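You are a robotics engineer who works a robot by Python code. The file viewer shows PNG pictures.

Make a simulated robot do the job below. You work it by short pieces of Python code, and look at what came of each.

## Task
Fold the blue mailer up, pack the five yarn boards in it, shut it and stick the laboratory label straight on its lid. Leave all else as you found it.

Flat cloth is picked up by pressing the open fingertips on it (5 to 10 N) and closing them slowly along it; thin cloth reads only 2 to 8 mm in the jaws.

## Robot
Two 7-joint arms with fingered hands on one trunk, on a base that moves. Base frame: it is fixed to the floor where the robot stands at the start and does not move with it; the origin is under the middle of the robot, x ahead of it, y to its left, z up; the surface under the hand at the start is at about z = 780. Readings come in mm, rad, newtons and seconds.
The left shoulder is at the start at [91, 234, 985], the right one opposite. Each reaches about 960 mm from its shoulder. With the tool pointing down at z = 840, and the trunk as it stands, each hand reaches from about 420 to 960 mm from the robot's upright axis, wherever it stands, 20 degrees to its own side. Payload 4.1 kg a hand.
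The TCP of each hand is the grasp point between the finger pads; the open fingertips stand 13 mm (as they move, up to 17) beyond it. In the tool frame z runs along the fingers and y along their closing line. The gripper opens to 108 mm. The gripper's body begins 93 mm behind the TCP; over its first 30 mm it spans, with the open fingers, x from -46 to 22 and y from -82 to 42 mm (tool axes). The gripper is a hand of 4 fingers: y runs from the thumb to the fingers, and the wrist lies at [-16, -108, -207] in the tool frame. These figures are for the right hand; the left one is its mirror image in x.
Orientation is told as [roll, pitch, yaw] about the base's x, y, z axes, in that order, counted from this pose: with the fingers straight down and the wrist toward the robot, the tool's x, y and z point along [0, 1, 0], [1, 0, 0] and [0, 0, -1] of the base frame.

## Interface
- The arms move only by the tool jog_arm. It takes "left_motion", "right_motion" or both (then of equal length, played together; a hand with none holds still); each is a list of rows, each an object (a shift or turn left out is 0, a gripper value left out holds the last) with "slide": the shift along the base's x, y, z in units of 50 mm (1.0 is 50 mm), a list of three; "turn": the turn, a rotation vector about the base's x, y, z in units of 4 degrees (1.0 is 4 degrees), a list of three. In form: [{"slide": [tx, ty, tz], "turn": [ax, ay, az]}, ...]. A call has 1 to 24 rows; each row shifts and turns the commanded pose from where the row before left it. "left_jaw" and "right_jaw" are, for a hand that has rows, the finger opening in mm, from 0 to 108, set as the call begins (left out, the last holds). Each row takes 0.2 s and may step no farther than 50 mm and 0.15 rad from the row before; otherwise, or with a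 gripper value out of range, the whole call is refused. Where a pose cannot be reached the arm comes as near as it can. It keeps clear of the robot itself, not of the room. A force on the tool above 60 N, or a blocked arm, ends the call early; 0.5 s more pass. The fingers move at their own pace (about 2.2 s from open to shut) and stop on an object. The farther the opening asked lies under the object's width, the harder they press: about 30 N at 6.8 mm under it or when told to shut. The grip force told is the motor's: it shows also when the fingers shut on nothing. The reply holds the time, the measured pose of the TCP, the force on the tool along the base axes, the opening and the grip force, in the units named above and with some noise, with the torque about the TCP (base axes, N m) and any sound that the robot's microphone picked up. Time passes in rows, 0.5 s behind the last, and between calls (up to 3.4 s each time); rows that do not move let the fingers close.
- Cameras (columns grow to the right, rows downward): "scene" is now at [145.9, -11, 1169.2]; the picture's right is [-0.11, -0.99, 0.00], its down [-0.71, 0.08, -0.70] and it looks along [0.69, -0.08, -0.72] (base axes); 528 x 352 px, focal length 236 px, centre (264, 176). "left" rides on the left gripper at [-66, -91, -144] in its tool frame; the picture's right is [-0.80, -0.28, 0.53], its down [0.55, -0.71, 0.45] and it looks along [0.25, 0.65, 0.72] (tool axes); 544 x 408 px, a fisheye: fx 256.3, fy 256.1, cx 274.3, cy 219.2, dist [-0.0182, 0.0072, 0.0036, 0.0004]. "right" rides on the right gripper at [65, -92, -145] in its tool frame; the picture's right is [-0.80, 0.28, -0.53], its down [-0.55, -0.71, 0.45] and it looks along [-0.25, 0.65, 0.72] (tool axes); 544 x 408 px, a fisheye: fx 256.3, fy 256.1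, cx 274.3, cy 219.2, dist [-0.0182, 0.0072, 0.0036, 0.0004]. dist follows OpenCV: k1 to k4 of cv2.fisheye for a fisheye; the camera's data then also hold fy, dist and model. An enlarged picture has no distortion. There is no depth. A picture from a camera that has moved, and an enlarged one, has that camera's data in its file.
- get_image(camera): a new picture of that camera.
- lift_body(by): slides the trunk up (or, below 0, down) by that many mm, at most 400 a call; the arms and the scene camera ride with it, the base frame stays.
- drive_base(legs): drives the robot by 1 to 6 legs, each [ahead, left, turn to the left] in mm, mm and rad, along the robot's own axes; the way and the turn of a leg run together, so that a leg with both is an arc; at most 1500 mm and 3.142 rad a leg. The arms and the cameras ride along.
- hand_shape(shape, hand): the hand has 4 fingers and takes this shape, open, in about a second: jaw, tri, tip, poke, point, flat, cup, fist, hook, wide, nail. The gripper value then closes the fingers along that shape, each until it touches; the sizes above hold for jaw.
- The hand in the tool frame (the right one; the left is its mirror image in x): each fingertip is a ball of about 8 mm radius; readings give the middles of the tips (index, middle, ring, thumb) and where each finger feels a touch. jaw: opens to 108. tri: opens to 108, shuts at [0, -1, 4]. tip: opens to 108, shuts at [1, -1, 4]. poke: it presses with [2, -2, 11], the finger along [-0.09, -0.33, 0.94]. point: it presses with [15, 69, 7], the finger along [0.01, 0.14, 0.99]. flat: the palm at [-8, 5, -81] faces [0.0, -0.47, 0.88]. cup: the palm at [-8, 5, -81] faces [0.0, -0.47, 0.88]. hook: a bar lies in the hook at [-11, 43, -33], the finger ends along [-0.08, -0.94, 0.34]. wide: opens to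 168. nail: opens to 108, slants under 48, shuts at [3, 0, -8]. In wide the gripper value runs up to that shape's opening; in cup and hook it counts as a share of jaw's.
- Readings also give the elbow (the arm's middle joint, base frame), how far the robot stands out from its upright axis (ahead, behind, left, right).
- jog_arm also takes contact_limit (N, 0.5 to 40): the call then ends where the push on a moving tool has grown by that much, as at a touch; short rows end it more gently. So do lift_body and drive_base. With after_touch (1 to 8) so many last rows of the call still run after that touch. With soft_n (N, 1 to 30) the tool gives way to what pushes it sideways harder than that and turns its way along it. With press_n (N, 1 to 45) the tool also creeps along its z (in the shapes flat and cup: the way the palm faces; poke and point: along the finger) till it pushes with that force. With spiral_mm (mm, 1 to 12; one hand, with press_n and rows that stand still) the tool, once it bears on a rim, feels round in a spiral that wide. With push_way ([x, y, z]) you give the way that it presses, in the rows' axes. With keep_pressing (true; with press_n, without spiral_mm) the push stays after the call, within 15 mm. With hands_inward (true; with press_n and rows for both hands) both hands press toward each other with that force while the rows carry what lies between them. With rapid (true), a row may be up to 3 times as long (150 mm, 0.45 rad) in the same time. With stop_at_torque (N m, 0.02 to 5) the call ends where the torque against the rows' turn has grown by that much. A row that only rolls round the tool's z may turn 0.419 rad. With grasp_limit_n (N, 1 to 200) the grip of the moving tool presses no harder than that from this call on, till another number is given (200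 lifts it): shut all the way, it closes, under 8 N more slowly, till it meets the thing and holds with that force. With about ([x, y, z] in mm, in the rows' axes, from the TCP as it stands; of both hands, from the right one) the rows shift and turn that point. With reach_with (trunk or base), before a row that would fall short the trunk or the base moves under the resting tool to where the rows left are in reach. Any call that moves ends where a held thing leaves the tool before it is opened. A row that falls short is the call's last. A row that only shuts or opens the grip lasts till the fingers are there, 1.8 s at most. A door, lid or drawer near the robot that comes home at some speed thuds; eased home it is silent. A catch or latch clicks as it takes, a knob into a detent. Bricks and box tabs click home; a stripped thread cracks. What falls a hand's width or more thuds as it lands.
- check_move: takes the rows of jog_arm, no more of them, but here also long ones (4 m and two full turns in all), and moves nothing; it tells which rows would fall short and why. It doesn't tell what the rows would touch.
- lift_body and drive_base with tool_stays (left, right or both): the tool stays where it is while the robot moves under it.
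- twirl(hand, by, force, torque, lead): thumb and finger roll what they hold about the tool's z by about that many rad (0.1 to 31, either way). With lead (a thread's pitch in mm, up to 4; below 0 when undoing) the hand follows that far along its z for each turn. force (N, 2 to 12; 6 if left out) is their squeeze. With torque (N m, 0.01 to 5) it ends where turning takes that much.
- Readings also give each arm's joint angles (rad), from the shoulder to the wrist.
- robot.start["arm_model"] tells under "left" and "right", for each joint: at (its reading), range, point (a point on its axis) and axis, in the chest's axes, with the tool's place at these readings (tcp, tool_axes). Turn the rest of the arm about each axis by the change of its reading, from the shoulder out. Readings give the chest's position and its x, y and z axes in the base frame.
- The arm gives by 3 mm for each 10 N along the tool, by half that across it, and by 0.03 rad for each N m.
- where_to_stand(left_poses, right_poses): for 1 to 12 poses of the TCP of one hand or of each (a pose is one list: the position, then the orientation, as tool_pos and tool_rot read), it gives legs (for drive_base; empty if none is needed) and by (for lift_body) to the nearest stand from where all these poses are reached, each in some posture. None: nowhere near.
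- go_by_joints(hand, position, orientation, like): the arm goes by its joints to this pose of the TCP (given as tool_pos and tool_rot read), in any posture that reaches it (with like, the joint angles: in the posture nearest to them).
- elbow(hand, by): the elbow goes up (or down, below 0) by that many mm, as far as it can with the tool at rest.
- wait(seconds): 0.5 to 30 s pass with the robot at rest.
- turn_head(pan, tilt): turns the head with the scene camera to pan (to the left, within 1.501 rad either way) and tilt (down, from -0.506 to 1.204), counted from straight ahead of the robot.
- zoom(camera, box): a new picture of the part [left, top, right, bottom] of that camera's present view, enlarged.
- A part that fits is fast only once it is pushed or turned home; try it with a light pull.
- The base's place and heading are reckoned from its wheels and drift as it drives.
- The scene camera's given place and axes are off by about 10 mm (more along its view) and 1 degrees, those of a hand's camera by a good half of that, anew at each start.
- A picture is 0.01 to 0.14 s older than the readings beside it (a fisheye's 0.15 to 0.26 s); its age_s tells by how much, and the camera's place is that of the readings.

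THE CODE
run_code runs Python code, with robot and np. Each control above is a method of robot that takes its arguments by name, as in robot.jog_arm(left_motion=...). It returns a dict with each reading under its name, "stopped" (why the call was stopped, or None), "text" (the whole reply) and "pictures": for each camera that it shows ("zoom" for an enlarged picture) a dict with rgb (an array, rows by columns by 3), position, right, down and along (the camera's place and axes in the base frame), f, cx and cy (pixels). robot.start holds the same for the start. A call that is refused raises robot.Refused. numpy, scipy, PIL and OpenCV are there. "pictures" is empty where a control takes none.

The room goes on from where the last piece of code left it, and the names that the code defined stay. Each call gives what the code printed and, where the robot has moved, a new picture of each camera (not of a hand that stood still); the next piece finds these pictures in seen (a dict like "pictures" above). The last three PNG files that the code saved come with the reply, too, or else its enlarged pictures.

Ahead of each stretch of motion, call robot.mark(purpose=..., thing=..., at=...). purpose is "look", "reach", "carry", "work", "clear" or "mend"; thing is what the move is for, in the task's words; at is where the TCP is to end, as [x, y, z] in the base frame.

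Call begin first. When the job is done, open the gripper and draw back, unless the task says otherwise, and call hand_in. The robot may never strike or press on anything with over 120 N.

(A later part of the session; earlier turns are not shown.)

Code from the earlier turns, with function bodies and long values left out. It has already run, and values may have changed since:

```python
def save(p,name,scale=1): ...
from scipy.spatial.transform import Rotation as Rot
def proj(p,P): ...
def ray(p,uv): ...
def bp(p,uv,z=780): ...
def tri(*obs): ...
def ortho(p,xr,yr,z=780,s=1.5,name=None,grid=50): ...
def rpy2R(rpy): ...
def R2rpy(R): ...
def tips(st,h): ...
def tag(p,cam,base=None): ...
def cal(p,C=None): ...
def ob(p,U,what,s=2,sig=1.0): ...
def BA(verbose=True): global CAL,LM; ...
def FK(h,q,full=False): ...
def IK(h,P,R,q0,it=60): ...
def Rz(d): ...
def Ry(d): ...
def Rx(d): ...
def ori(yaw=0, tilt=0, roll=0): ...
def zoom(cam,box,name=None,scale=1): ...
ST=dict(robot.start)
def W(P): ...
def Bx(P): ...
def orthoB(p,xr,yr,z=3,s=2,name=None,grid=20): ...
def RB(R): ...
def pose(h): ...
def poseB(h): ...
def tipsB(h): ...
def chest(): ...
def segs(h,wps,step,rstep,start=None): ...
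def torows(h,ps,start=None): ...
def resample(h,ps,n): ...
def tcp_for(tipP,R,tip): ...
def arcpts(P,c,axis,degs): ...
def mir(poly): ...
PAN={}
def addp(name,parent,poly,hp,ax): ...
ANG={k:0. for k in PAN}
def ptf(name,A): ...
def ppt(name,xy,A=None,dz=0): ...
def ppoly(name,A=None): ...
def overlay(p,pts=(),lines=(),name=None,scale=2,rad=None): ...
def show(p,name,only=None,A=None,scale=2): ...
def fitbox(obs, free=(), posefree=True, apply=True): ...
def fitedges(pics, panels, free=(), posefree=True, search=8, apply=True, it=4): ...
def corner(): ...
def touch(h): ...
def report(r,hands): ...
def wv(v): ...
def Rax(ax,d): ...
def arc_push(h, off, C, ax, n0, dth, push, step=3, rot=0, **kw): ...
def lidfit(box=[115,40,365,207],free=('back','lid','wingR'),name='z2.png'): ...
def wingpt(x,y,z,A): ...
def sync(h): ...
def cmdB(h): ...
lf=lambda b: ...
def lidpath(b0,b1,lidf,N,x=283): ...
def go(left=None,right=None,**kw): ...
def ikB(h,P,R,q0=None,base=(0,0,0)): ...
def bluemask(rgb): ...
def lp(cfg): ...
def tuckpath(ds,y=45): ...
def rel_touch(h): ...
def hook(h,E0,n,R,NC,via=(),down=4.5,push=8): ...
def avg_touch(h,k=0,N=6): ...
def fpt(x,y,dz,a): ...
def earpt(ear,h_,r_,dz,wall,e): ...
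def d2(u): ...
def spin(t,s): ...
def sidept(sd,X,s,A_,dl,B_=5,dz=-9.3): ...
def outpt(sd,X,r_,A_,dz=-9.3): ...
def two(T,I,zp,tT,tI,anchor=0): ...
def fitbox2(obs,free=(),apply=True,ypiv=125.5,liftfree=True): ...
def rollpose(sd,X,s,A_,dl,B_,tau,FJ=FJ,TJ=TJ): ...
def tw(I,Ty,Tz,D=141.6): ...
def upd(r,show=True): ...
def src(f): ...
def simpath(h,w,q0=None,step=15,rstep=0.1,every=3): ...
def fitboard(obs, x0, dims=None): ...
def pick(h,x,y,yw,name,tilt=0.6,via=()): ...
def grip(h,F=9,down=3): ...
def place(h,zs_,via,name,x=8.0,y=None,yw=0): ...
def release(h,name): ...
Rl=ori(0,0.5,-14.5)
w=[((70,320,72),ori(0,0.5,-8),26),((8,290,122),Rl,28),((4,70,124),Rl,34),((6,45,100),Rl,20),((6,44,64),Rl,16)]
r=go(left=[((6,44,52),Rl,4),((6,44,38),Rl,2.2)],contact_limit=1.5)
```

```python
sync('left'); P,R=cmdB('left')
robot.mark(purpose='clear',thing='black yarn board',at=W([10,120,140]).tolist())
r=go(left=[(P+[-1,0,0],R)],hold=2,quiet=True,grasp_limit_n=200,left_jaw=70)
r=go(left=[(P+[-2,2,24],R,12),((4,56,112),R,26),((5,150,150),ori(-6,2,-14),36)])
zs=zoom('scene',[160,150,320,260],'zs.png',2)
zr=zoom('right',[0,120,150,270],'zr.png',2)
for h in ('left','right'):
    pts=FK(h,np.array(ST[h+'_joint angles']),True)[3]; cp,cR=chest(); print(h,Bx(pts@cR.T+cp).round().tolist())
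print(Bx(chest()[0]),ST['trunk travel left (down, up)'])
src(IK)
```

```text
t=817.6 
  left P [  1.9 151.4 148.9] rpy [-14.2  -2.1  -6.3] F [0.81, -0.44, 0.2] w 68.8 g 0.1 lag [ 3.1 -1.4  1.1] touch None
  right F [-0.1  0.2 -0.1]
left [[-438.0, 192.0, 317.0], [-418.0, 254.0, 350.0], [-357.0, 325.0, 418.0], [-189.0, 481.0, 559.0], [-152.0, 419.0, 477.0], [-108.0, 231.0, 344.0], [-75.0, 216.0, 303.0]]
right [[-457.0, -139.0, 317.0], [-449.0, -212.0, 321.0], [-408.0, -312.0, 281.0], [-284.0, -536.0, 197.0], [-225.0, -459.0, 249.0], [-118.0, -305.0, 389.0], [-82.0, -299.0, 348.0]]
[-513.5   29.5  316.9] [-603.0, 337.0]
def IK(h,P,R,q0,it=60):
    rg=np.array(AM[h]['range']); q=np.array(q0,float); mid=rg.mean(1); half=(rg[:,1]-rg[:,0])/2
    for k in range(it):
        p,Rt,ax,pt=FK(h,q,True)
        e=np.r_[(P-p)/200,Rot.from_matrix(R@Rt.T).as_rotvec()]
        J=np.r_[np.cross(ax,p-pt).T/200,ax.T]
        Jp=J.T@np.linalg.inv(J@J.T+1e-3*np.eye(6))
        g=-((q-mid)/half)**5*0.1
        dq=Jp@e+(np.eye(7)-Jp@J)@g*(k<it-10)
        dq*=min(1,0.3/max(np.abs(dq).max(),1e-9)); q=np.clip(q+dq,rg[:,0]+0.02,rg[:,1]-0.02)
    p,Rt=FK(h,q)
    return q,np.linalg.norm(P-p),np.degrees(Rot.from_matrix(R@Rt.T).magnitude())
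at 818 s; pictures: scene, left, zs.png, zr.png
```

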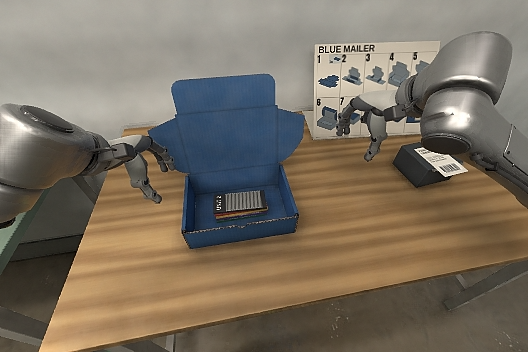

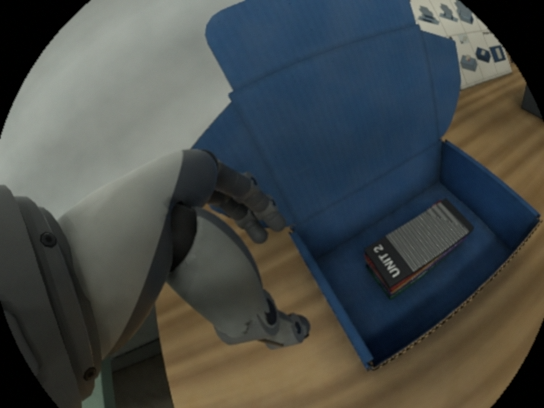

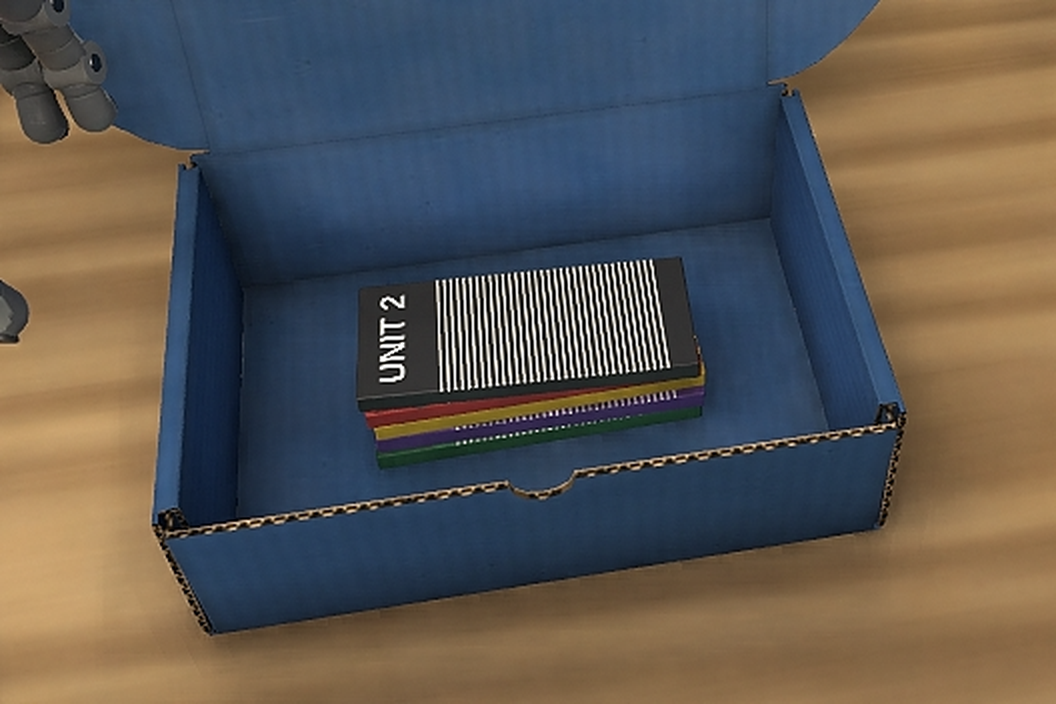

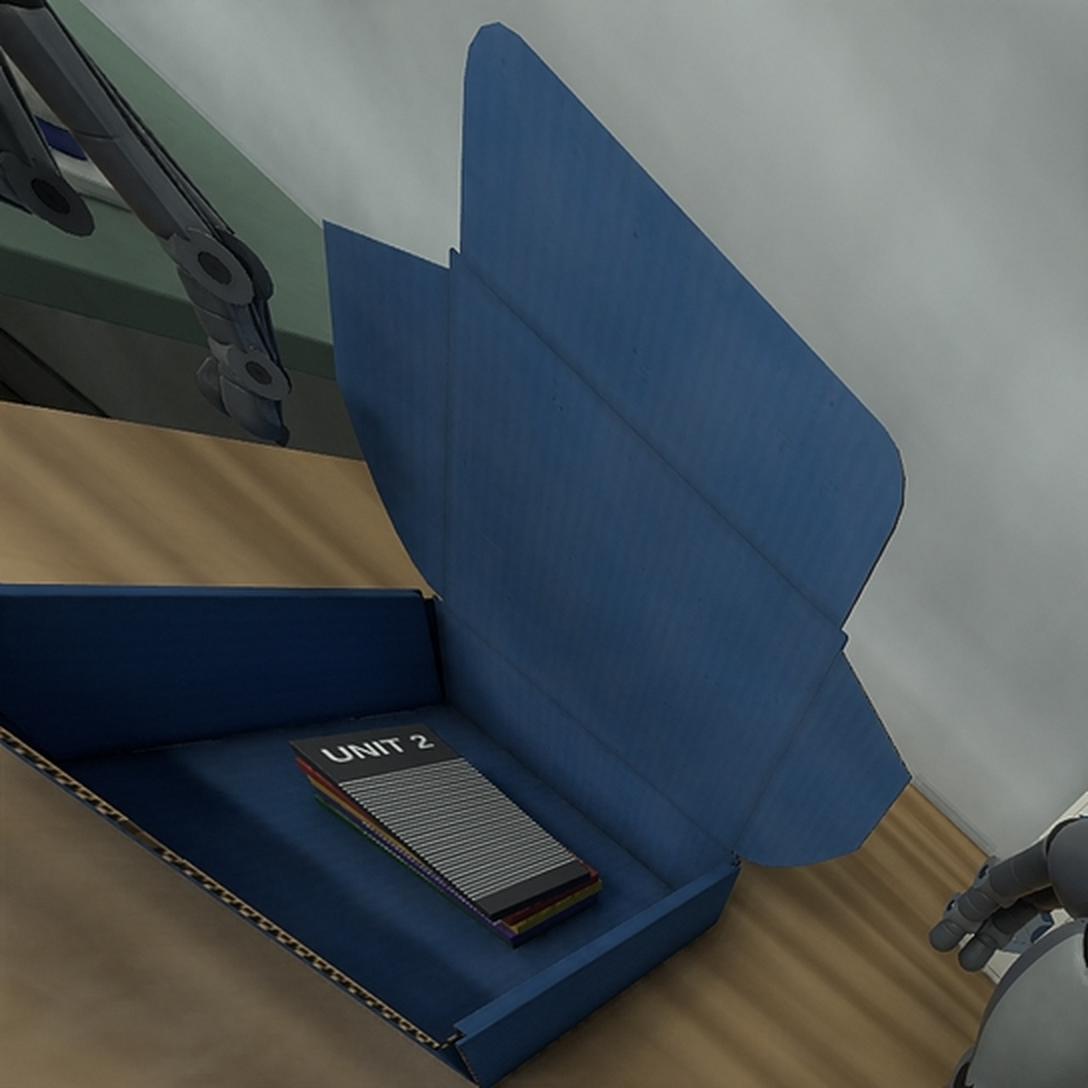

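```python
obs=[(zs,(211,633),'outL',(-83,125.5)),(zs,(156,528),'outL',(-83,202.5)),(zs,(905,415),'outR',(-83,-202.5)),(zs,(882,527),'outR',(-83,-125.5)),(zs,(192,155),'back',(158,122.3)),(zs,(785,84),'back',(158,-122.3)),(zs,(165,535),'front',(-158.3,122.3)),(zs,(897,425),'front',(-158.3,-122.3)),
(zr,(323,220),'wingL',(287.5,182)),(zr,(910,777),'wingR',(287.5,-182)),(zr,(452,250),'lid',(317.8,114.5)),(zr,(845,635),'lid',(317.8,-114.5)),(zr,(455,1048),'outR',(-83,-202.5)),(zr,(735,855),'back',(158,-122.3))]
fitbox2(obs,free=['front','back','lid'],liftfree=False,apply=True)
print(ppoly('tuck').round(1)[[0,3]],ppoly('lid').round(1)[0],ppoly('wingL').round(1))
PT={'right':np.array([15,68,-1.]),'left':np.array([-15,68,-1.])}
def wingball(sd,th,u=118,r_=52,lid=None,dz=-9.3):
    A=dict(ANG); A['wing'+sd]=th
    if lid is not None: A['lid']=lid
    return ppt('wing'+sd,(158+u,(1 if sd=='L' else -1)*(114.5+r_)),A,dz=dz)
def pushposes(sd,lid):
    h='left' if sd=='L' else 'right'; sg=1 if sd=='L' else -1; out=[]
    for th,yw,tl,ro in [(0,-10,5,-15),(30,-12,10,-15),(60,-15,18,-15),(90,-20,28,-12),(120,-25,38,-6),(145,-25,45,0),(163,-25,48,0)]:
        R=ori(sg*yw,tl,sg*ro); out.append((tcp_for(wingball(sd,th,lid=lid),R,PT[h]),R))
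    return out
def chk(h,poses,base,q0=None):
    q=np.array(ST[h+'_joint angles'] if q0 is None else q0)
    for P,R in poses:
        q,t=ikB(h,np.array(P,float),R,q,base); print('  ',h,np.round(P).tolist(),np.round(q,1).tolist(),t)
for base in [(-170,-40,0),(-170,-40,120)]:
    print(base)
    chk('right',[((85,85,335),ori(0,5)),((90,85,238),ori(0,3))],base)
    chk('left',pushposes('L',6)[::2],base,[1.3,0.9,-1.3,1.9,0.8,-1.3,1.5])
    chk('left',[((85,-85,335),ori(0,5)),((90,-85,238),ori(0,3))],base,[1.3,0.9,-1.3,1.9,0.8,-1.3,1.5])
    chk('right',pushposes('R',6)[::2],base)
```

```text
shift [-0.58, -0.07, -0.33] lift 0.00 {'front': 86.3, 'back': 84.1, 'lid': -2.9} res [2.9, 0.4, 1.5, 2.2, 0.7, 0.8, 0.4, 0.7, 2.1, 1.0, 2.3, 1.5, 1.5, 4.9]
[[ 113.7 -109.5  236.3]
 [ 124.5  -92.   306.2]] [  89.4 -114.5   78.4] [[ 89.7 114.5  80.4]
 [ 90.1 129.   83.3]
 [ 91.5 143.   92.2]
 [ 93.8 157.  107.1]
 [100.1 182.  148.1]
 [109.1 182.  206.4]
 [112.7 114.5 229.6]]
(-170, -40, 0)
   right [85, 85, 335] [1.8, 0.3, -1.1, 1.1, 1.0, -1.5, 1.1] err 0/0 margin 0.54(j6) elbow [-237. -191.  423.] wrist [-41.  69. 532.]
   right [90, 85, 238] [1.7, 0.3, -1.3, 1.2, 1.0, -1.3, 1.3] err 0/0 margin 0.67(j6) elbow [-230. -205.  390.] wrist [-29.  69. 439.]
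   left [35.0, 192.0, 186.0] [1.2, 1.2, -1.1, 1.9, 1.1, -0.9, 1.1] err 0/0 margin 0.59(j4) elbow [-331.  512.  349.] wrist [-76. 282. 371.]
   left [-9.0, 179.0, 171.0] [1.0, 1.3, -1.1, 2.1, 0.7, -0.7, 1.3] err 0/0 margin 0.38(j4) elbow [-373.  545.  311.] wrist [-149.  288.  323.]
   left [-1.0, 132.0, 152.0] [0.7, 1.1, -0.9, 2.1, 0.1, -0.6, 1.3] err 0/0 margin 0.42(j4) elbow [-377.  525.  206.] wrist [-177.  255.  247.]
   left [31.0, 100.0, 145.0] [0.6, 0.9, -0.8, 2.0, -0.2, -0.6, 1.3] err 0/0 margin 0.56(j4) elbow [-368.  469.  124.] wrist [-167.  210.  203.]
   left [85, -85, 335] [1.9, 0.5, -1.4, 1.3, 1.2, -1.4, 1.3] err 0/0 margin 0.62(j6) elbow [-222.  215.  465.] wrist [-41. -69. 532.]
   left [90, -85, 238] [1.7, 0.5, -1.4, 1.4, 1.1, -1.3, 1.4] err 0/0 margin 0.70(j6) elbow [-210.  222.  418.] wrist [-29. -69. 439.]
   right [35.0, -192.0, 186.0] [1.0, 0.8, -0.7, 1.8, 1.0, -1.3, 0.9] err 0/0 margin 0.70(j4) elbow [-322. -478.  233.] wrist [ -76. -282.  371.]
   right [-9.0, -179.0, 171.0] [0.8, 0.9, -0.7, 2.1, 0.8, -1.0, 0.9] err 0/0 margin 0.45(j4) elbow [-372. -515.  198.] wrist [-149. -288.  323.]
   right [-1.0, -132.0, 152.0] [0.7, 0.8, -0.7, 2.1, 0.3, -0.8, 0.9] err 0/0 margin 0.46(j4) elbow [-394. -485.  122.] wrist [-177. -255.  247.]
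   right [31.0, -100.0, 145.0] [0.6, 0.6, -0.7, 1.9, -0.1, -0.7, 0.9] err 0/0 margin 0.61(j4) elbow [-393. -420.   64.] wrist [-167. -210.  203.]
(-170, -40, 120)
   right [85, 85, 335] [1.6, 0.2, -1.2, 1.2, 0.8, -1.4, 1.2] err 0/0 margin 0.58(j6) elbow [-226. -210.  457.] wrist [-41.  69. 532.]
   right [90, 85, 238] [1.5, 0.2, -1.3, 1.2, 0.8, -1.3, 1.3] err 0/0 margin 0.62(j2) elbow [-228. -209.  420.] wrist [-29.  69. 439.]
   left [35.0, 192.0, 186.0] [1.0, 1.1, -1.2, 1.9, 0.9, -0.8, 1.2] err 0/0 margin 0.64(j4) elbow [-331.  509.  403.] wrist [-76. 282. 371.]
   left [-9.0, 179.0, 171.0] [0.8, 1.2, -1.1, 2.0, 0.4, -0.6, 1.3] err 0/0 margin 0.49(j4) elbow [-381.  535.  346.] wrist [-149.  288.  323.]
   left [-1.0, 132.0, 152.0] [0.5, 0.9, -0.8, 1.9, -0.2, -0.5, 1.3] err 0/0 margin 0.61(j4) elbow [-414.  494.  229.] wrist [-177.  255.  247.]
   left [31.0, 100.0, 145.0] [0.4, 0.6, -0.7, 1.7, -0.5, -0.4, 1.2] err 0/0 margin 0.79(j4) elbow [-428.  414.  148.] wrist [-167.  210.  203.]
   left [85, -85, 335] [1.7, 0.5, -1.4, 1.4, 1.0, -1.3, 1.4] err 0/0 margin 0.66(j6) elbow [-204.  232.  507.] wrist [-41. -69. 532.]
   left [90, -85, 238] [1.5, 0.4, -1.4, 1.4, 0.9, -1.3, 1.5] err 0/0 margin 0.74(j6) elbow [-201.  227.  449.] wrist [-29. -69. 439.]
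   right [35.0, -192.0, 186.0] [0.8, 0.7, -0.7, 1.8, 0.8, -1.2, 0.8] err 0/0 margin 0.75(j4) elbow [-350. -460.  268.] wrist [ -76. -282.  371.]
   right [-9.0, -179.0, 171.0] [0.6, 0.8, -0.7, 2.0, 0.6, -0.9, 0.8] err 0/0 margin 0.55(j4) elbow [-409. -486.  226.] wrist [-149. -288.  323.]
   right [-1.0, -132.0, 152.0] [0.5, 0.6, -0.7, 1.9, 0.2, -0.6, 0.7] err 0/0 margin 0.62(j4) elbow [-446. -443.  161.] wrist [-177. -255.  247.]
   right [31.0, -100.0, 145.0] [0.4, 0.4, -0.6, 1.7, -0.2, -0.4, 0.7] err 0/0 margin 0.76(j2) elbow [-455. -362.  114.] wrist [-167. -210.  203.]
at 818 s; pictures: none, as the robot has not moved
```

```python
def tuckball(al,t,s,y=0,dz=-9.3):
    A=dict(ANG); A['lid']=180-ANG['back']-al; A['tuck']=t
    return ppt('tuck',(317.8+s,y),A,dz=dz)
cl=[]
for al,t,s,tl in [(85,55,60,10),(70,70,58,15),(55,85,54,22),(40,97,48,30),(28,101,42,36),(18,102,36,40)]:
    b=tuckball(al,t,s,y=10); R=ori(15,tl); cl.append((tcp_for(b,R,PT['right']),R)); print(al,b.round())
for base in [(-170,-40,0),(-200,-80,0),(-200,-80,100)]:
    print(base)
    chk('right',cl[::2]+cl[-1:],base)
    chk('left',[((103,50,130),ori(-90,0)),((103,50,40),ori(-90,0))],base,[1.3,0.9,-1.3,1.7,1.9,-0.9,-0.6])
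    chk('right',[((-80,-570,100),ori(6,65)),((-25,-565,80),ori(6,65)),((-25,-565,140),ori(6,65)),((-40,-250,140),ori(3,65)),((-50,-17,110),ori(0,65))],base)
    chk('left',[((90,-40,283),ori(0,0)),((58,-40,270),ori(0,35)),((45,-40,228),ori(0,75))],base,[1.7,0.5,-1.4,1.4,1.1,-1.3,1.4])
```

```text
85 [ 28.  10. 276.]
70 [-23.  10. 238.]
55 [-54.  10. 190.]
40 [-67.  10. 146.]
28 [-73.  10. 116.]
18 [-76.  10.  93.]
(-170, -40, 0)
   right [-33.0, -22.0, 263.0] [1.5, 0.7, -1.1, 2.0, 0.9, -1.4, 1.3] err 0/0 margin 0.51(j4) elbow [-256. -392.  358.] wrist [-166.  -74.  448.]
   right [-110.0, -21.0, 164.0] [1.3, 0.7, -1.3, 2.3, 0.3, -1.5, 1.6] err 0/0 margin 0.19(j4) elbow [-274. -420.  278.] wrist [-278.  -82.  315.]
   right [-122.0, -19.0, 75.0] [0.8, 0.6, -1.3, 2.2, -0.3, -1.4, 1.4] err 0/0 margin 0.30(j4) elbow [-343. -417.  114.] wrist [-320.  -88.  179.]
   right [-121.0, -18.0, 48.0] [0.6, 0.5, -1.2, 2.1, -0.5, -1.3, 1.3] err 0/0 margin 0.39(j4) elbow [-398. -404.   50.] wrist [-326.  -89.  137.]
   left [103, 50, 130] [1.4, 0.5, -0.9, 0.8, 1.9, -1.4, -1.0] err 0/0 margin 0.63(j6) elbow [-205.  272.  320.] wrist [119. 158. 337.]
   left [103, 50, 40] [1.3, 0.4, -0.9, 0.8, 1.7, -1.3, -1.1] err 0/0 margin 0.68(j6) elbow [-210.  258.  265.] wrist [119. 158. 247.]
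   right [-80, -570, 100] [-0.1, 0.9, 0.0, 1.8, 0.7, 0.2, 0.2] err 0/0 margin 0.74(j4) elbow [-646. -546.   78.] wrist [-310. -610.   89.]
   right [-25, -565, 80] [0.1, 0.9, -0.1, 1.6, 0.7, 0.2, 0.2] err 0/0 margin 0.90(j4) elbow [-591. -540.   74.] wrist [-255. -605.   69.]
   right [-25, -565, 140] [0.1, 0.9, -0.0, 1.7, 0.7, 0.1, 0.2] err 0/0 margin 0.79(j4) elbow [-589. -548.   83.] wrist [-255. -605.  129.]
   right [-40, -250, 140] [0.1, 0.1, -0.1, 2.1, -0.2, -0.4, 0.2] err 0/0 margin 0.41(j4) elbow [-552. -264.  -58.] wrist [-272. -278.  129.]
   right [-50, -17, 110] [0.2, -0.2, -0.5, 1.7, -1.4, -0.5, 1.2] err 0/0 margin 0.24(j2) elbow [-545. -172.  -49.] wrist [-283.  -33.   99.]
   left [90, -40, 283] [1.8, 0.6, -1.4, 1.4, 1.3, -1.3, 1.3] err 0/0 margin 0.67(j6) elbow [-218.  253.  449.] wrist [-18. -24. 490.]
   left [58, -40, 270] [1.6, 0.7, -1.5, 1.9, 0.4, -1.5, 1.8] err 0/0 margin 0.54(j6) elbow [-214.  310.  384.] wrist [-149.  -24.  378.]
   left [45, -40, 228] [1.0, 0.5, -1.3, 1.6, -0.9, -1.4, 1.7] err 0/0 margin 0.58(j6) elbow [-250.  302.  163.] wrist [-183.  -24.  177.]
(-200, -80, 0)
   right [-33.0, -22.0, 263.0] [1.5, 0.6, -1.1, 1.8, 0.9, -1.4, 1.2] err 0/0 margin 0.58(j6) elbow [-272. -386.  352.] wrist [-166.  -74.  448.]
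   right [-110.0, -21.0, 164.0] [1.3, 0.6, -1.3, 2.2, 0.3, -1.5, 1.5] err 0/0 margin 0.34(j4) elbow [-288. -420.  275.] wrist [-278.  -82.  315.]
   right [-122.0, -19.0, 75.0] [0.9, 0.5, -1.3, 2.1, -0.3, -1.4, 1.5] err 0/0 margin 0.44(j4) elbow [-350. -418.  122.] wrist [-320.  -88.  179.]
   right [-121.0, -18.0, 48.0] [0.7, 0.4, -1.2, 2.0, -0.5, -1.2, 1.4] err 0/0 margin 0.52(j4) elbow [-399. -407.   59.] wrist [-326.  -89.  137.]
   left [103, 50, 130] [1.5, 0.4, -0.7, 0.5, 1.6, -1.5, -1.2] err 10/0 margin 0.47(j4) elbow [-234.  192.  323.] wrist [108. 158. 337.]
   left [103, 50, 40] [1.3, 0.4, -0.7, 0.5, 1.6, -1.4, -1.3] err 16/0 margin 0.47(j4) elbow [-238.  192.  275.] wrist [103. 158. 247.]
   right [-80, -570, 100] [0.0, 0.8, 0.0, 1.8, 0.5, 0.1, 0.3] err 0/0 margin 0.74(j4) elbow [-644. -554.   45.] wrist [-310. -610.   89.]
   right [-25, -565, 80] [0.1, 0.8, -0.1, 1.6, 0.5, 0.1, 0.2] err 0/0 margin 0.92(j4) elbow [-590. -546.   45.] wrist [-255. -605.   69.]
   right [-25, -565, 140] [0.2, 0.8, -0.0, 1.7, 0.5, -0.0, 0.3] err 0/0 margin 0.81(j4) elbow [-585. -556.   57.] wrist [-255. -605.  129.]
   right [-40, -250, 140] [0.2, -0.0, -0.2, 2.0, -0.4, -0.4, 0.4] err 0/0 margin 0.40(j2) elbow [-555. -280.  -51.] wrist [-272. -278.  129.]
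   right [-50, -17, 110] [0.1, -0.4, -0.1, 1.7, -1.1, -0.0, 0.3] err 141/23 margin 0.02(j2) elbow [-608. -141.  -34.] wrist [-285. -155.   42.]
   left [90, -40, 283] [1.8, 0.6, -1.4, 1.3, 1.3, -1.3, 1.2] err 0/0 margin 0.71(j6) elbow [-249.  226.  439.] wrist [-18. -24. 490.]
   left [58, -40, 270] [1.5, 0.7, -1.4, 1.8, 0.3, -1.4, 1.7] err 0/0 margin 0.63(j6) elbow [-252.  300.  366.] wrist [-149.  -24.  378.]
   left [45, -40, 228] [1.0, 0.6, -1.2, 1.6, -0.9, -1.3, 1.8] err 0/0 margin 0.68(j6) elbow [-287.  293.  169.] wrist [-183.  -24.  177.]
(-200, -80, 100)
   right [-33.0, -22.0, 263.0] [1.3, 0.5, -1.1, 1.8, 0.6, -1.4, 1.2] err 0/0 margin 0.59(j6) elbow [-279. -383.  357.] wrist [-166.  -74.  448.]
   right [-110.0, -21.0, 164.0] [1.0, 0.5, -1.3, 2.1, 0.1, -1.4, 1.4] err 0/0 margin 0.45(j4) elbow [-330. -410.  248.] wrist [-278.  -82.  315.]
   right [-122.0, -19.0, 75.0] [0.6, 0.4, -1.3, 1.9, -0.5, -1.1, 1.4] err 0/0 margin 0.65(j4) elbow [-421. -405.  138.] wrist [-320.  -88.  179.]
   right [-121.0, -18.0, 48.0] [0.5, 0.4, -1.2, 1.8, -0.7, -1.0, 1.4] err 0/0 margin 0.76(j4) elbow [-464. -392.  103.] wrist [-326.  -89.  137.]
   left [103, 50, 130] [1.3, 0.4, -0.7, 0.5, 1.6, -1.4, -1.3] err 17/0 margin 0.47(j4) elbow [-239.  192.  370.] wrist [102. 158. 338.]
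   left [103, 50, 40] [1.2, 0.3, -0.7, 0.5, 1.6, -1.3, -1.3] err 34/1 margin 0.47(j4) elbow [-250.  192.  323.] wrist [ 84. 156. 249.]
   right [-80, -570, 100] [0.0, 0.7, -0.1, 1.5, 0.4, 0.3, 0.3] err 0/0 margin 0.98(j4) elbow [-640. -534.  126.] wrist [-310. -610.   89.]
   right [-25, -565, 80] [0.2, 0.7, -0.2, 1.3, 0.5, 0.4, 0.3] err 0/0 margin 1.09(j2) elbow [-581. -524.  128.] wrist [-255. -605.   69.]
   right [-25, -565, 140] [0.1, 0.7, -0.1, 1.5, 0.5, 0.2, 0.3] err 0/0 margin 1.02(j4) elbow [-589. -536.  136.] wrist [-255. -605.  129.]
   right [-40, -250, 140] [0.1, -0.1, -0.1, 1.8, -0.2, -0.1, 0.0] err 0/0 margin 0.27(j2) elbow [-595. -235.   43.] wrist [-272. -278.  129.]
   right [-50, -17, 110] [-0.0, -0.4, -0.2, 1.7, 0.2, 0.0, -1.0] err 129/18 margin 0.02(j2) elbow [-630. -139.   65.] wrist [-291. -151.   50.]
   left [90, -40, 283] [1.6, 0.6, -1.4, 1.4, 1.1, -1.2, 1.3] err 0/0 margin 0.77(j6) elbow [-239.  239.  478.] wrist [-18. -24. 490.]
   left [58, -40, 270] [1.3, 0.7, -1.4, 1.8, 0.1, -1.4, 1.7] err 0/0 margin 0.65(j6) elbow [-255.  298.  375.] wrist [-149.  -24.  378.]
   left [45, -40, 228] [0.9, 0.5, -1.2, 1.4, -1.1, -1.3, 1.9] err 0/0 margin 0.75(j6) elbow [-319.  278.  206.] wrist [-183.  -24.  177.]
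at 818 s; pictures: none, as the robot has not moved
```

```python
import inspect
ps=tag(robot.get_image(camera='scene')['pictures']['scene'],'scene')
pl=tag(robot.get_image(camera='left')['pictures']['left'],'left')
pr=tag(robot.get_image(camera='right')['pictures']['right'],'right')
save(ps,'s.png',2); save(pl,'l.png',2); save(pr,'r.png',2)
for k in ('lid','tuck','wingL','wingR','front','back'): print(k, PAN[k])
```

```text
lid {'parent': 'back', 'poly': array([[ 158. , -114.5,    2.3],
       [ 317.8, -114.5,    2.3],
       [ 317.8,  114.5,    2.3],
       [ 158. ,  114.5,    2.3]]), 'hp': array([158. ,   0. ,   2.3]), 'ax': array([ 0., -1.,  0.])}
tuck {'parent': 'lid', 'poly': array([[ 317.8, -109.5,    2.3],
       [ 372. , -109.5,    2.3],
       [ 383. , -104. ,    2.3],
       [ 388.5,  -92. ,    2.3],
       [ 388.5,   92. ,    2.3],
       [ 383. ,  104. ,    2.3],
       [ 372. ,  109.5,    2.3],
       [ 317.8,  109.5,    2.3]]), 'hp': array([317.8,   0. ,   2.3]), 'ax': array([ 0., -1.,  0.])}
wingL {'parent': 'lid', 'poly': array([[160. , 114.5,   2.3],
       [163. , 129. ,   2.3],
       [172. , 143. ,   2.3],
       [187. , 157. ,   2.3],
       [228.5, 182. ,   2.3],
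       [287.5, 182. ,   2.3],
       [311. , 114.5,   2.3]]), 'hp': array([  0. , 114.5,   2.3]), 'ax': array([1., 0., 0.])}
wingR {'parent': 'lid', 'poly': array([[ 160. , -114.5,    2.3],
       [ 163. , -129. ,    2.3],
       [ 172. , -143. ,    2.3],
       [ 187. , -157. ,    2.3],
       [ 228.5, -182. ,    2.3],
       [ 287.5, -182. ,    2.3],
       [ 311. , -114.5,    2.3]]), 'hp': array([   0. , -114.5,    2.3]), 'ax': array([-1.,  0.,  0.])}
front {'parent': 'base', 'poly': array([[ -81.5, -122.3,    2.3],
       [-158.3, -122.3,    2.3],
       [-158.3,  -11. ,    2.3],
       [-148. ,    0. ,    2.3],
       [-158.3,   11. ,    2.3],
       [-158.3,  122.3,    2.3],
       [ -81.5,  122.3,    2.3]]), 'hp': array([-81.5,   0. ,   2.3]), 'ax': array([0., 1., 0.])}
back {'parent': 'base', 'poly': array([[  81.5, -122.3,    2.3],
       [ 158. , -122.3,    2.3],
       [ 158. ,  122.3,    2.3],
       [  81.5,  122.3,    2.3]]), 'hp': array([81.5,  0. ,  2.3]), 'ax': array([ 0., -1.,  0.])}
at 818 s; pictures: s.png, l.png, r.png
```

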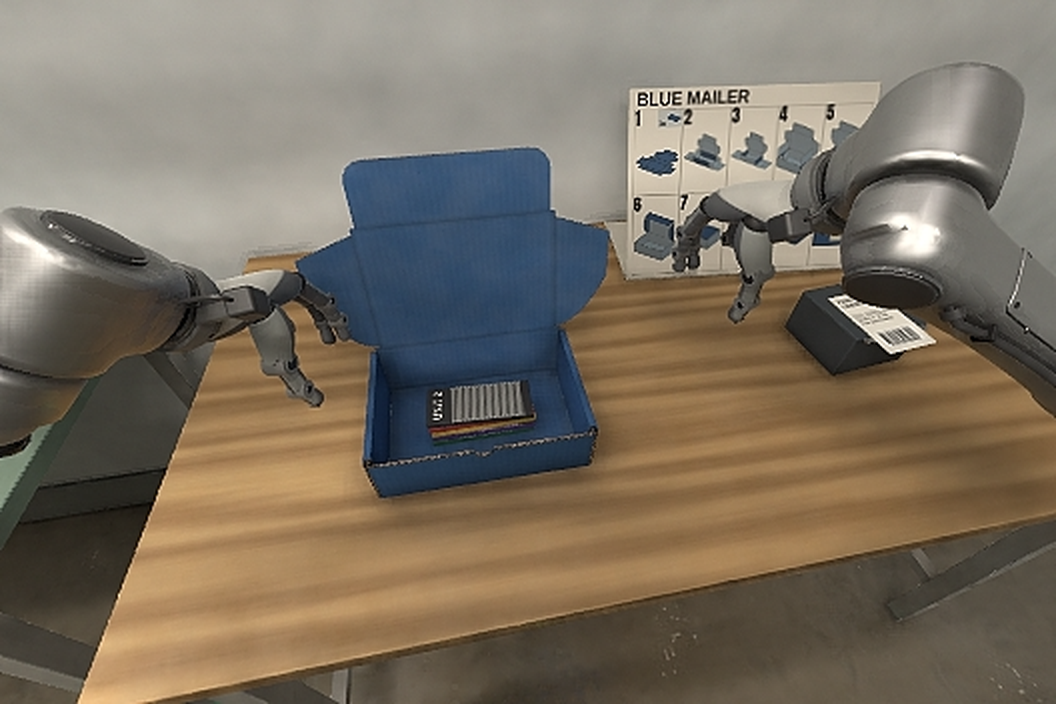

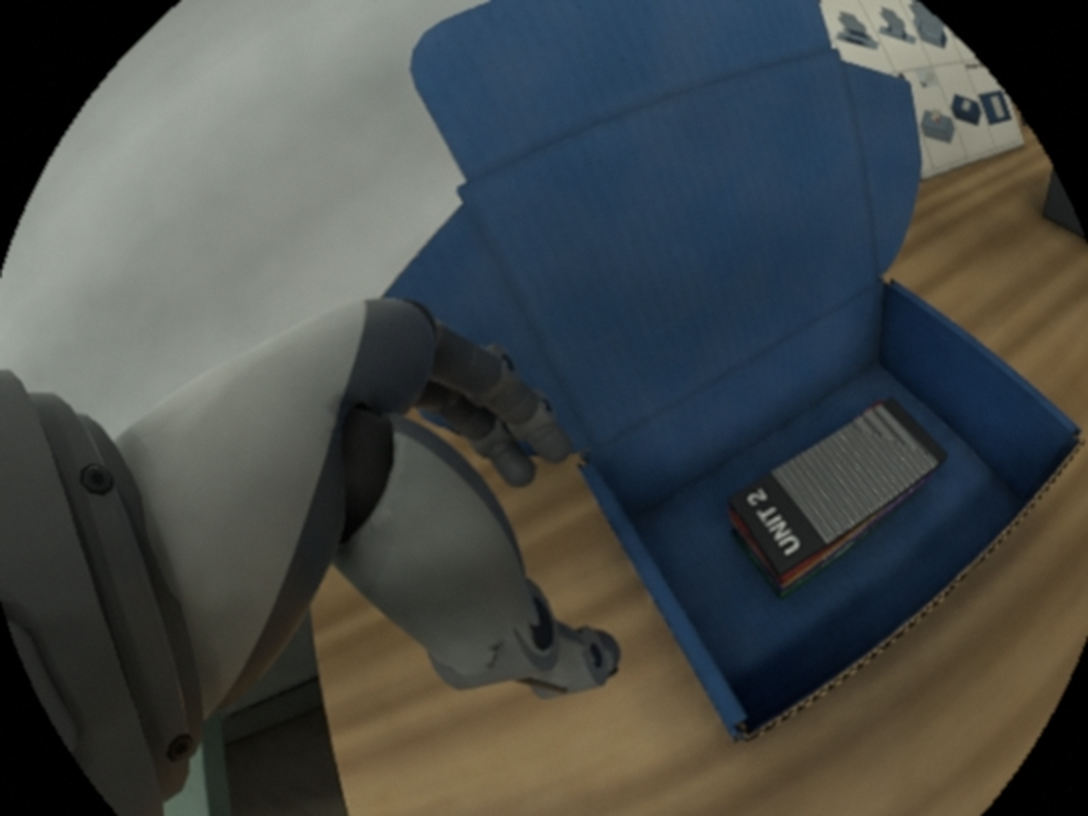

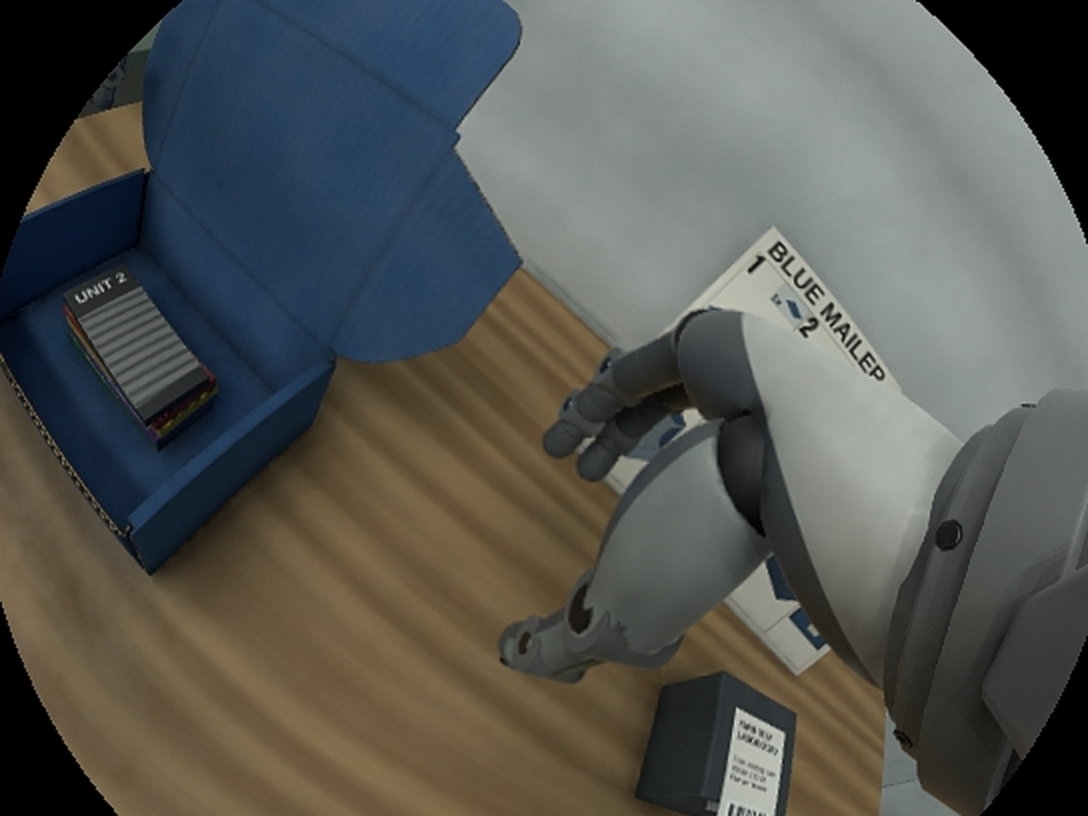

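```python
sync('left'); sync('right')
E=(-170,-40,0)
def simb(h,w,base,q0=None,P0=None,step=15,rstep=0.1):
    q=np.array(ST[h+'_joint angles'] if q0 is None else q0); P0,R0_=poseB(h) if P0 is None else P0
    for k in range(1,11): q,t=ikB(h,P0,R0_,q,np.array(base)*k/10) if q0 is None else (q,'')
    print(h,'start',np.round(q,2).tolist(),t)
    for it in w:
        P1=np.array(it[0],float); R1=it[1]; rv=Rot.from_matrix(R1@R0_.T).as_rotvec()
        n=int(max(np.linalg.norm(P1-P0)/step,np.linalg.norm(rv)/rstep))+1; dm=0
        for i in range(1,n+1):
            qn,t=ikB(h,P0+(P1-P0)*i/n,Rot.from_rotvec(rv*i/n).as_matrix()@R0_,q,base); dm=max(dm,np.abs(qn-q).max()); q=qn
        print(P1.round(),np.round(q,2).tolist(),'dmax %.2f'%dm,t); P0,R0_=P1,R1
    return q
qL=simb('left',pushposes('L',6),E)
qR=simb('right',[((40,-150,335),ori(10,3)),((110,85,335),ori(10,3)),((90,85,238),ori(0,3))],E)
for P,R in pushposes('L',6):
    print(P.round(), 'cam',(P+R@[-66,-91,-144]).round(),'wrist',(P+R@[16,-108,-207]).round(),'thumb',(P+R@[0,-50,-10]).round())
P,R=np.array([90,85,238.]),ori(0,3); print('R cam',(P+R@[65,-92,-145]).round(),'wrist',(P+R@[-16,-108,-207]).round())
```

```text
left start [1.17, 1.16, -1.13, 2.03, 0.98, -1.04, 1.3] err 0/0 margin 0.48(j4) elbow [-317.  499.  320.] wrist [-106.  230.  342.]
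[ 35. 192. 186.] [1.18, 1.21, -1.05, 1.92, 1.14, -0.95, 1.05] dmax 0.05 err 0/0 margin 0.59(j4) elbow [-329.  511.  334.] wrist [-76. 282. 371.]
[  9. 192. 180.] [1.07, 1.26, -1.01, 2.04, 1.0, -0.88, 1.11] dmax 0.07 err 0/0 margin 0.47(j4) elbow [-354.  531.  321.] wrist [-114.  289.  354.]
[ -9. 179. 171.] [0.91, 1.27, -0.94, 2.14, 0.75, -0.78, 1.18] dmax 0.13 err 0/0 margin 0.38(j4) elbow [-373.  543.  290.] wrist [-149.  288.  323.]
[-13. 157. 161.] [0.77, 1.19, -0.88, 2.15, 0.45, -0.7, 1.21] dmax 0.15 err 0/0 margin 0.36(j4) elbow [-382.  540.  243.] wrist [-170.  277.  286.]
[ -1. 132. 152.] [0.66, 1.05, -0.83, 2.1, 0.14, -0.65, 1.2] dmax 0.16 err 0/0 margin 0.41(j4) elbow [-381.  518.  185.] wrist [-177.  255.  247.]
[ 15. 111. 148.] [0.6, 0.88, -0.78, 2.04, -0.12, -0.7, 1.18] dmax 0.13 err 0/0 margin 0.48(j4) elbow [-376.  479.  128.] wrist [-180.  220.  217.]
[ 31. 100. 145.] [0.58, 0.8, -0.74, 1.96, -0.19, -0.65, 1.16] dmax 0.04 err 0/0 margin 0.55(j4) elbow [-374.  457.  104.] wrist [-167.  210.  203.]
right start [1.28, 1.18, -1.15, 1.96, 1.05, -1.09, 0.96] err 0/0 margin 0.56(j4) elbow [-364. -538.  354.] wrist [-113. -307.  388.]
[  40. -150.  335.] [1.75, 0.95, -1.31, 1.7, 1.34, -1.22, 0.99] dmax 0.04 err 0/0 margin 0.78(j6) elbow [-302. -435.  467.] wrist [ -74. -187.  536.]
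[110.  85. 335.] [1.88, 0.27, -1.29, 0.94, 1.3, -1.24, 0.91] dmax 0.08 err 0/0 margin 0.67(j2) elbow [-246. -182.  452.] wrist [ -4.  48. 536.]
[ 90.  85. 238.] [1.77, 0.3, -1.41, 1.19, 1.13, -1.27, 1.3] dmax 0.06 err 0/0 margin 0.70(j2) elbow [-233. -206.  412.] wrist [-29.  69. 439.]
[ 35. 192. 186.] cam [-73. 184. 333.] wrist [-76. 282. 371.] thumb [-15. 204. 191.]
[  9. 192. 180.] cam [-110.  190.  318.] wrist [-113.  289.  354.] thumb [-40. 205. 181.]
[ -9. 179. 171.] cam [-146.  188.  291.] wrist [-148.  288.  324.] thumb [-57. 194. 164.]
[-13. 157. 161.] cam [-168.  177.  255.] wrist [-170.  277.  286.] thumb [-58. 176. 146.]
[ -1. 132. 152.] cam [-172.  155.  215.] wrist [-177.  255.  247.] thumb [-42. 152. 129.]
[ 15. 111. 148.] cam [-163.  121.  185.] wrist [-180.  219.  218.] thumb [-23. 129. 119.]
[ 31. 100. 145.] cam [-149.  111.  174.] wrist [-167.  210.  203.] thumb [ -6. 117. 115.]
R cam [ -9. 150. 378.] wrist [-29.  69. 439.]
at 818 s; pictures: none, as the robot has not moved
```

```python
robot.mark(purpose='reach',thing='blue mailer lid',at=W([100,75,240]).tolist())
r=upd(robot.drive_base(legs=[[-170,-40,0]],tool_stays='both'),False)
sync('left'); sync('right'); report(r,('left','right'))
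print(r['robot x, y, heading'], Bx(r['chest position']), r['left_joint angles'], r['right_joint angles'])
ps=tag(robot.get_image(camera='scene')['pictures']['scene'],'scene')
pl=tag(robot.get_image(camera='left')['pictures']['left'],'left')
pr=tag(robot.get_image(camera='right')['pictures']['right'],'right')
sel=['front','back','lid','tuck','wingL','wingR','spineL','spineR']
show(ps,'s.png',only=sel); show(pl,'l.png',only=sel); show(pr,'r.png',only=sel)
```

```text
t=821.7 
  left P [  4.4 150.2 148.8] rpy [-14.   -1.9  -5.9] F [0.2, 1.15, -0.6] w 68.8 g 0.0 lag [0. 0. 0.] touch None
  right P [  11.  -269.3  188.3] rpy [ 0.  -4.5 10.6] F [-0.26, 0.11, -0.5] w 71.9 g 0.0 lag [0. 0. 0.] touch None
[-23.0, 465.4, -0.425] [-680.7   -6.2  316. ] [2.14, 1.047, -2.557, 1.976, 0.496, -0.26, 2.248] [0.925, 0.85, -0.52, 1.936, 0.862, -1.529, 0.691]
at 822 s; pictures: scene, right, s.png, l.png, r.png
```

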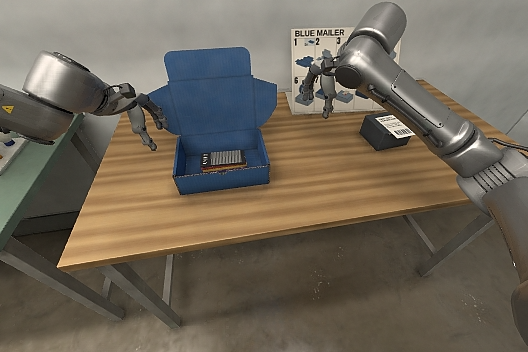

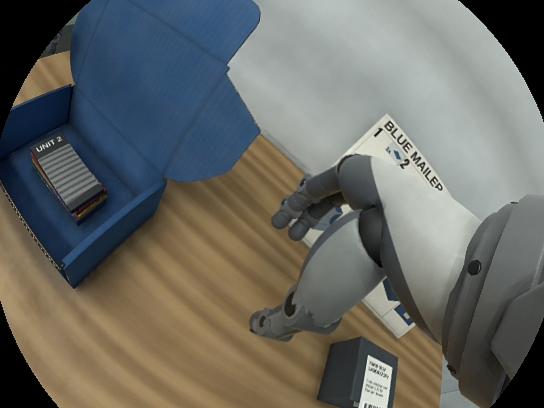

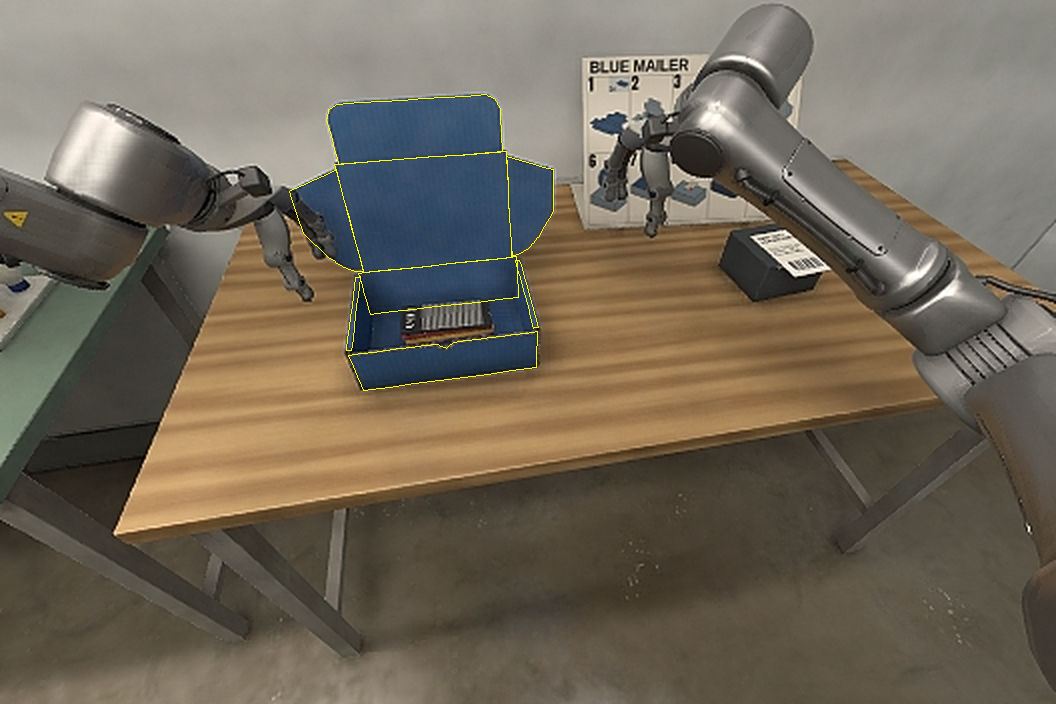

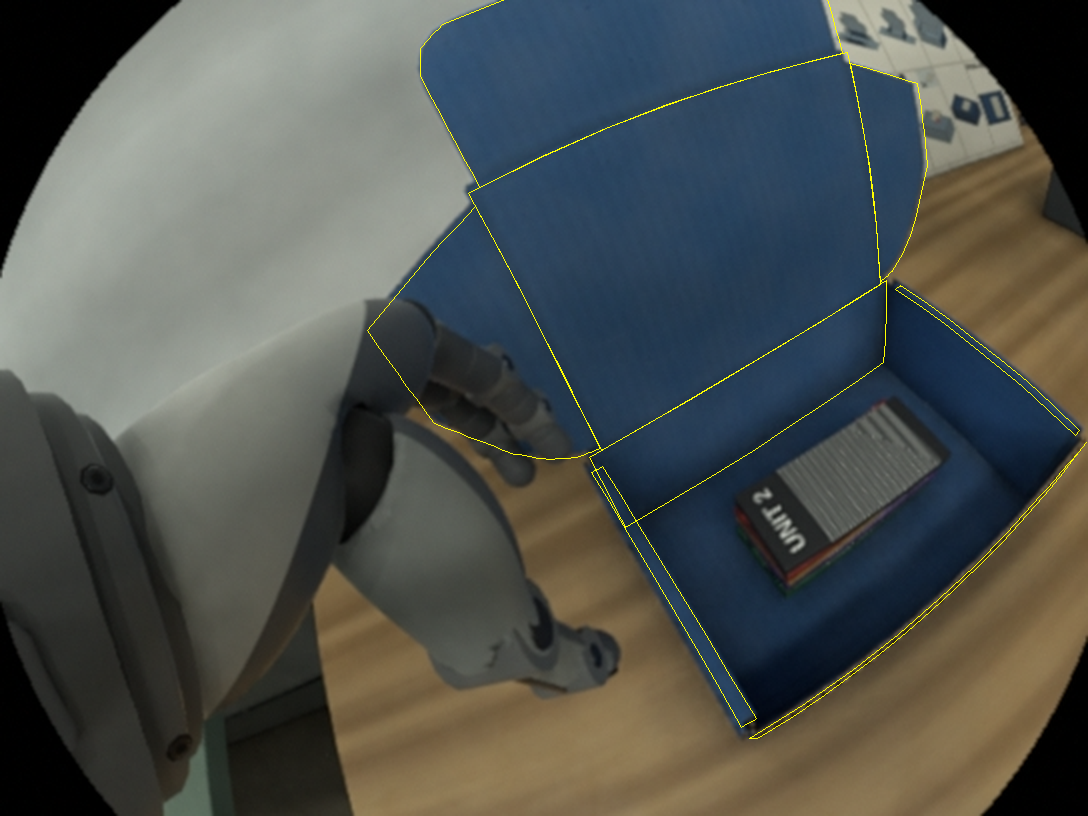

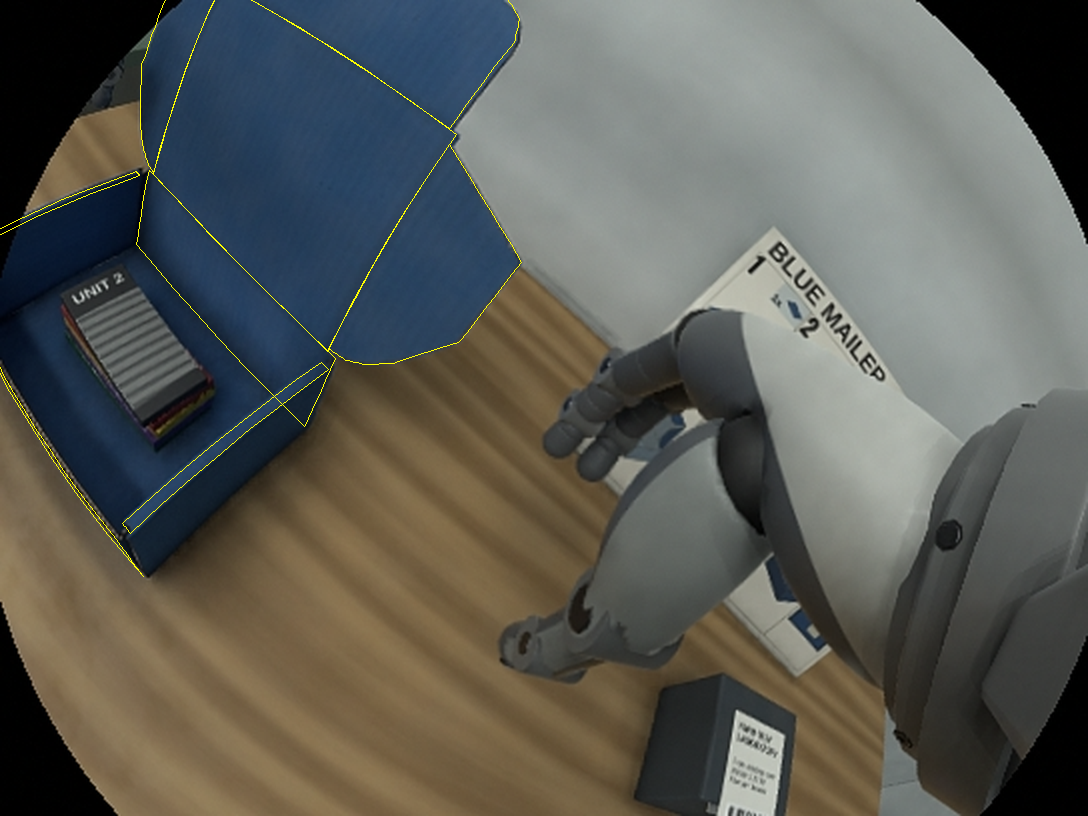

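```python
robot.mark(purpose='reach',thing='blue mailer lid',at=W([112,75,240]).tolist())
upd(robot.hand_shape(shape='jaw',hand='right'),False)
upd(robot.hand_shape(shape='point',hand='left'),False)
print(ST['left_fingertips'],ST['right_fingertips'],ST['left_width'])
pp=pushposes('L',6)
wl=[((30,215,180),ori(-8,4,-15)),((62,225,190),pp[0][1])]
wr=[((60,-170,325),ori(8,2)),((116,20,338),ori(2,0)),((121,75,325),ori(0,0)),((113,75,241),ori(0,0))]
go(left=wl,right=wr,check=True)
go(left=wl+[((62,192,188),pp[0][1])]+pp,right=wr+[((90,75,238),ori(0,3))]*6,check=True)
```

```text
[[-14.7, 70.8, -0.9], [11.2, -8.3, -59.1], [27.2, -12.2, -62.3], [-11.2, 36.0, -29.3]] [[9.1, 60.8, 2.9], [-9.3, 62.0, 4.8], [-27.4, 61.7, -0.1], [-7.1, -60.8, 2.0]] 0.0
15 rows: every row is in reach
left fingertips at the last pose, as now bent (base frame): [[809.0, 359.0, 981.0], [759.0, 436.0, 1023.0], [764.0, 452.0, 1022.0], [783.0, 388.0, 1004.0]]
right fingertips at the last pose, as now bent (base frame): [[810.0, 234.0, 1018.0], [805.0, 217.0, 1018.0], [798.0, 201.0, 1022.0], [691.0, 265.0, 1019.0]]
21 rows: every row is in reach
left fingertips at the last pose, as now bent (base frame): [[704.0, 258.0, 979.0], [656.0, 346.0, 959.0], [665.0, 360.0, 958.0], [676.0, 293.0, 972.0]]
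right fingertips at the last pose, as now bent (base frame): [[789.0, 243.0, 1019.0], [783.0, 226.0, 1018.0], [777.0, 210.0, 1022.0], [670.0, 273.0, 1013.0]]
at 824 s; pictures: scene, right, left
```

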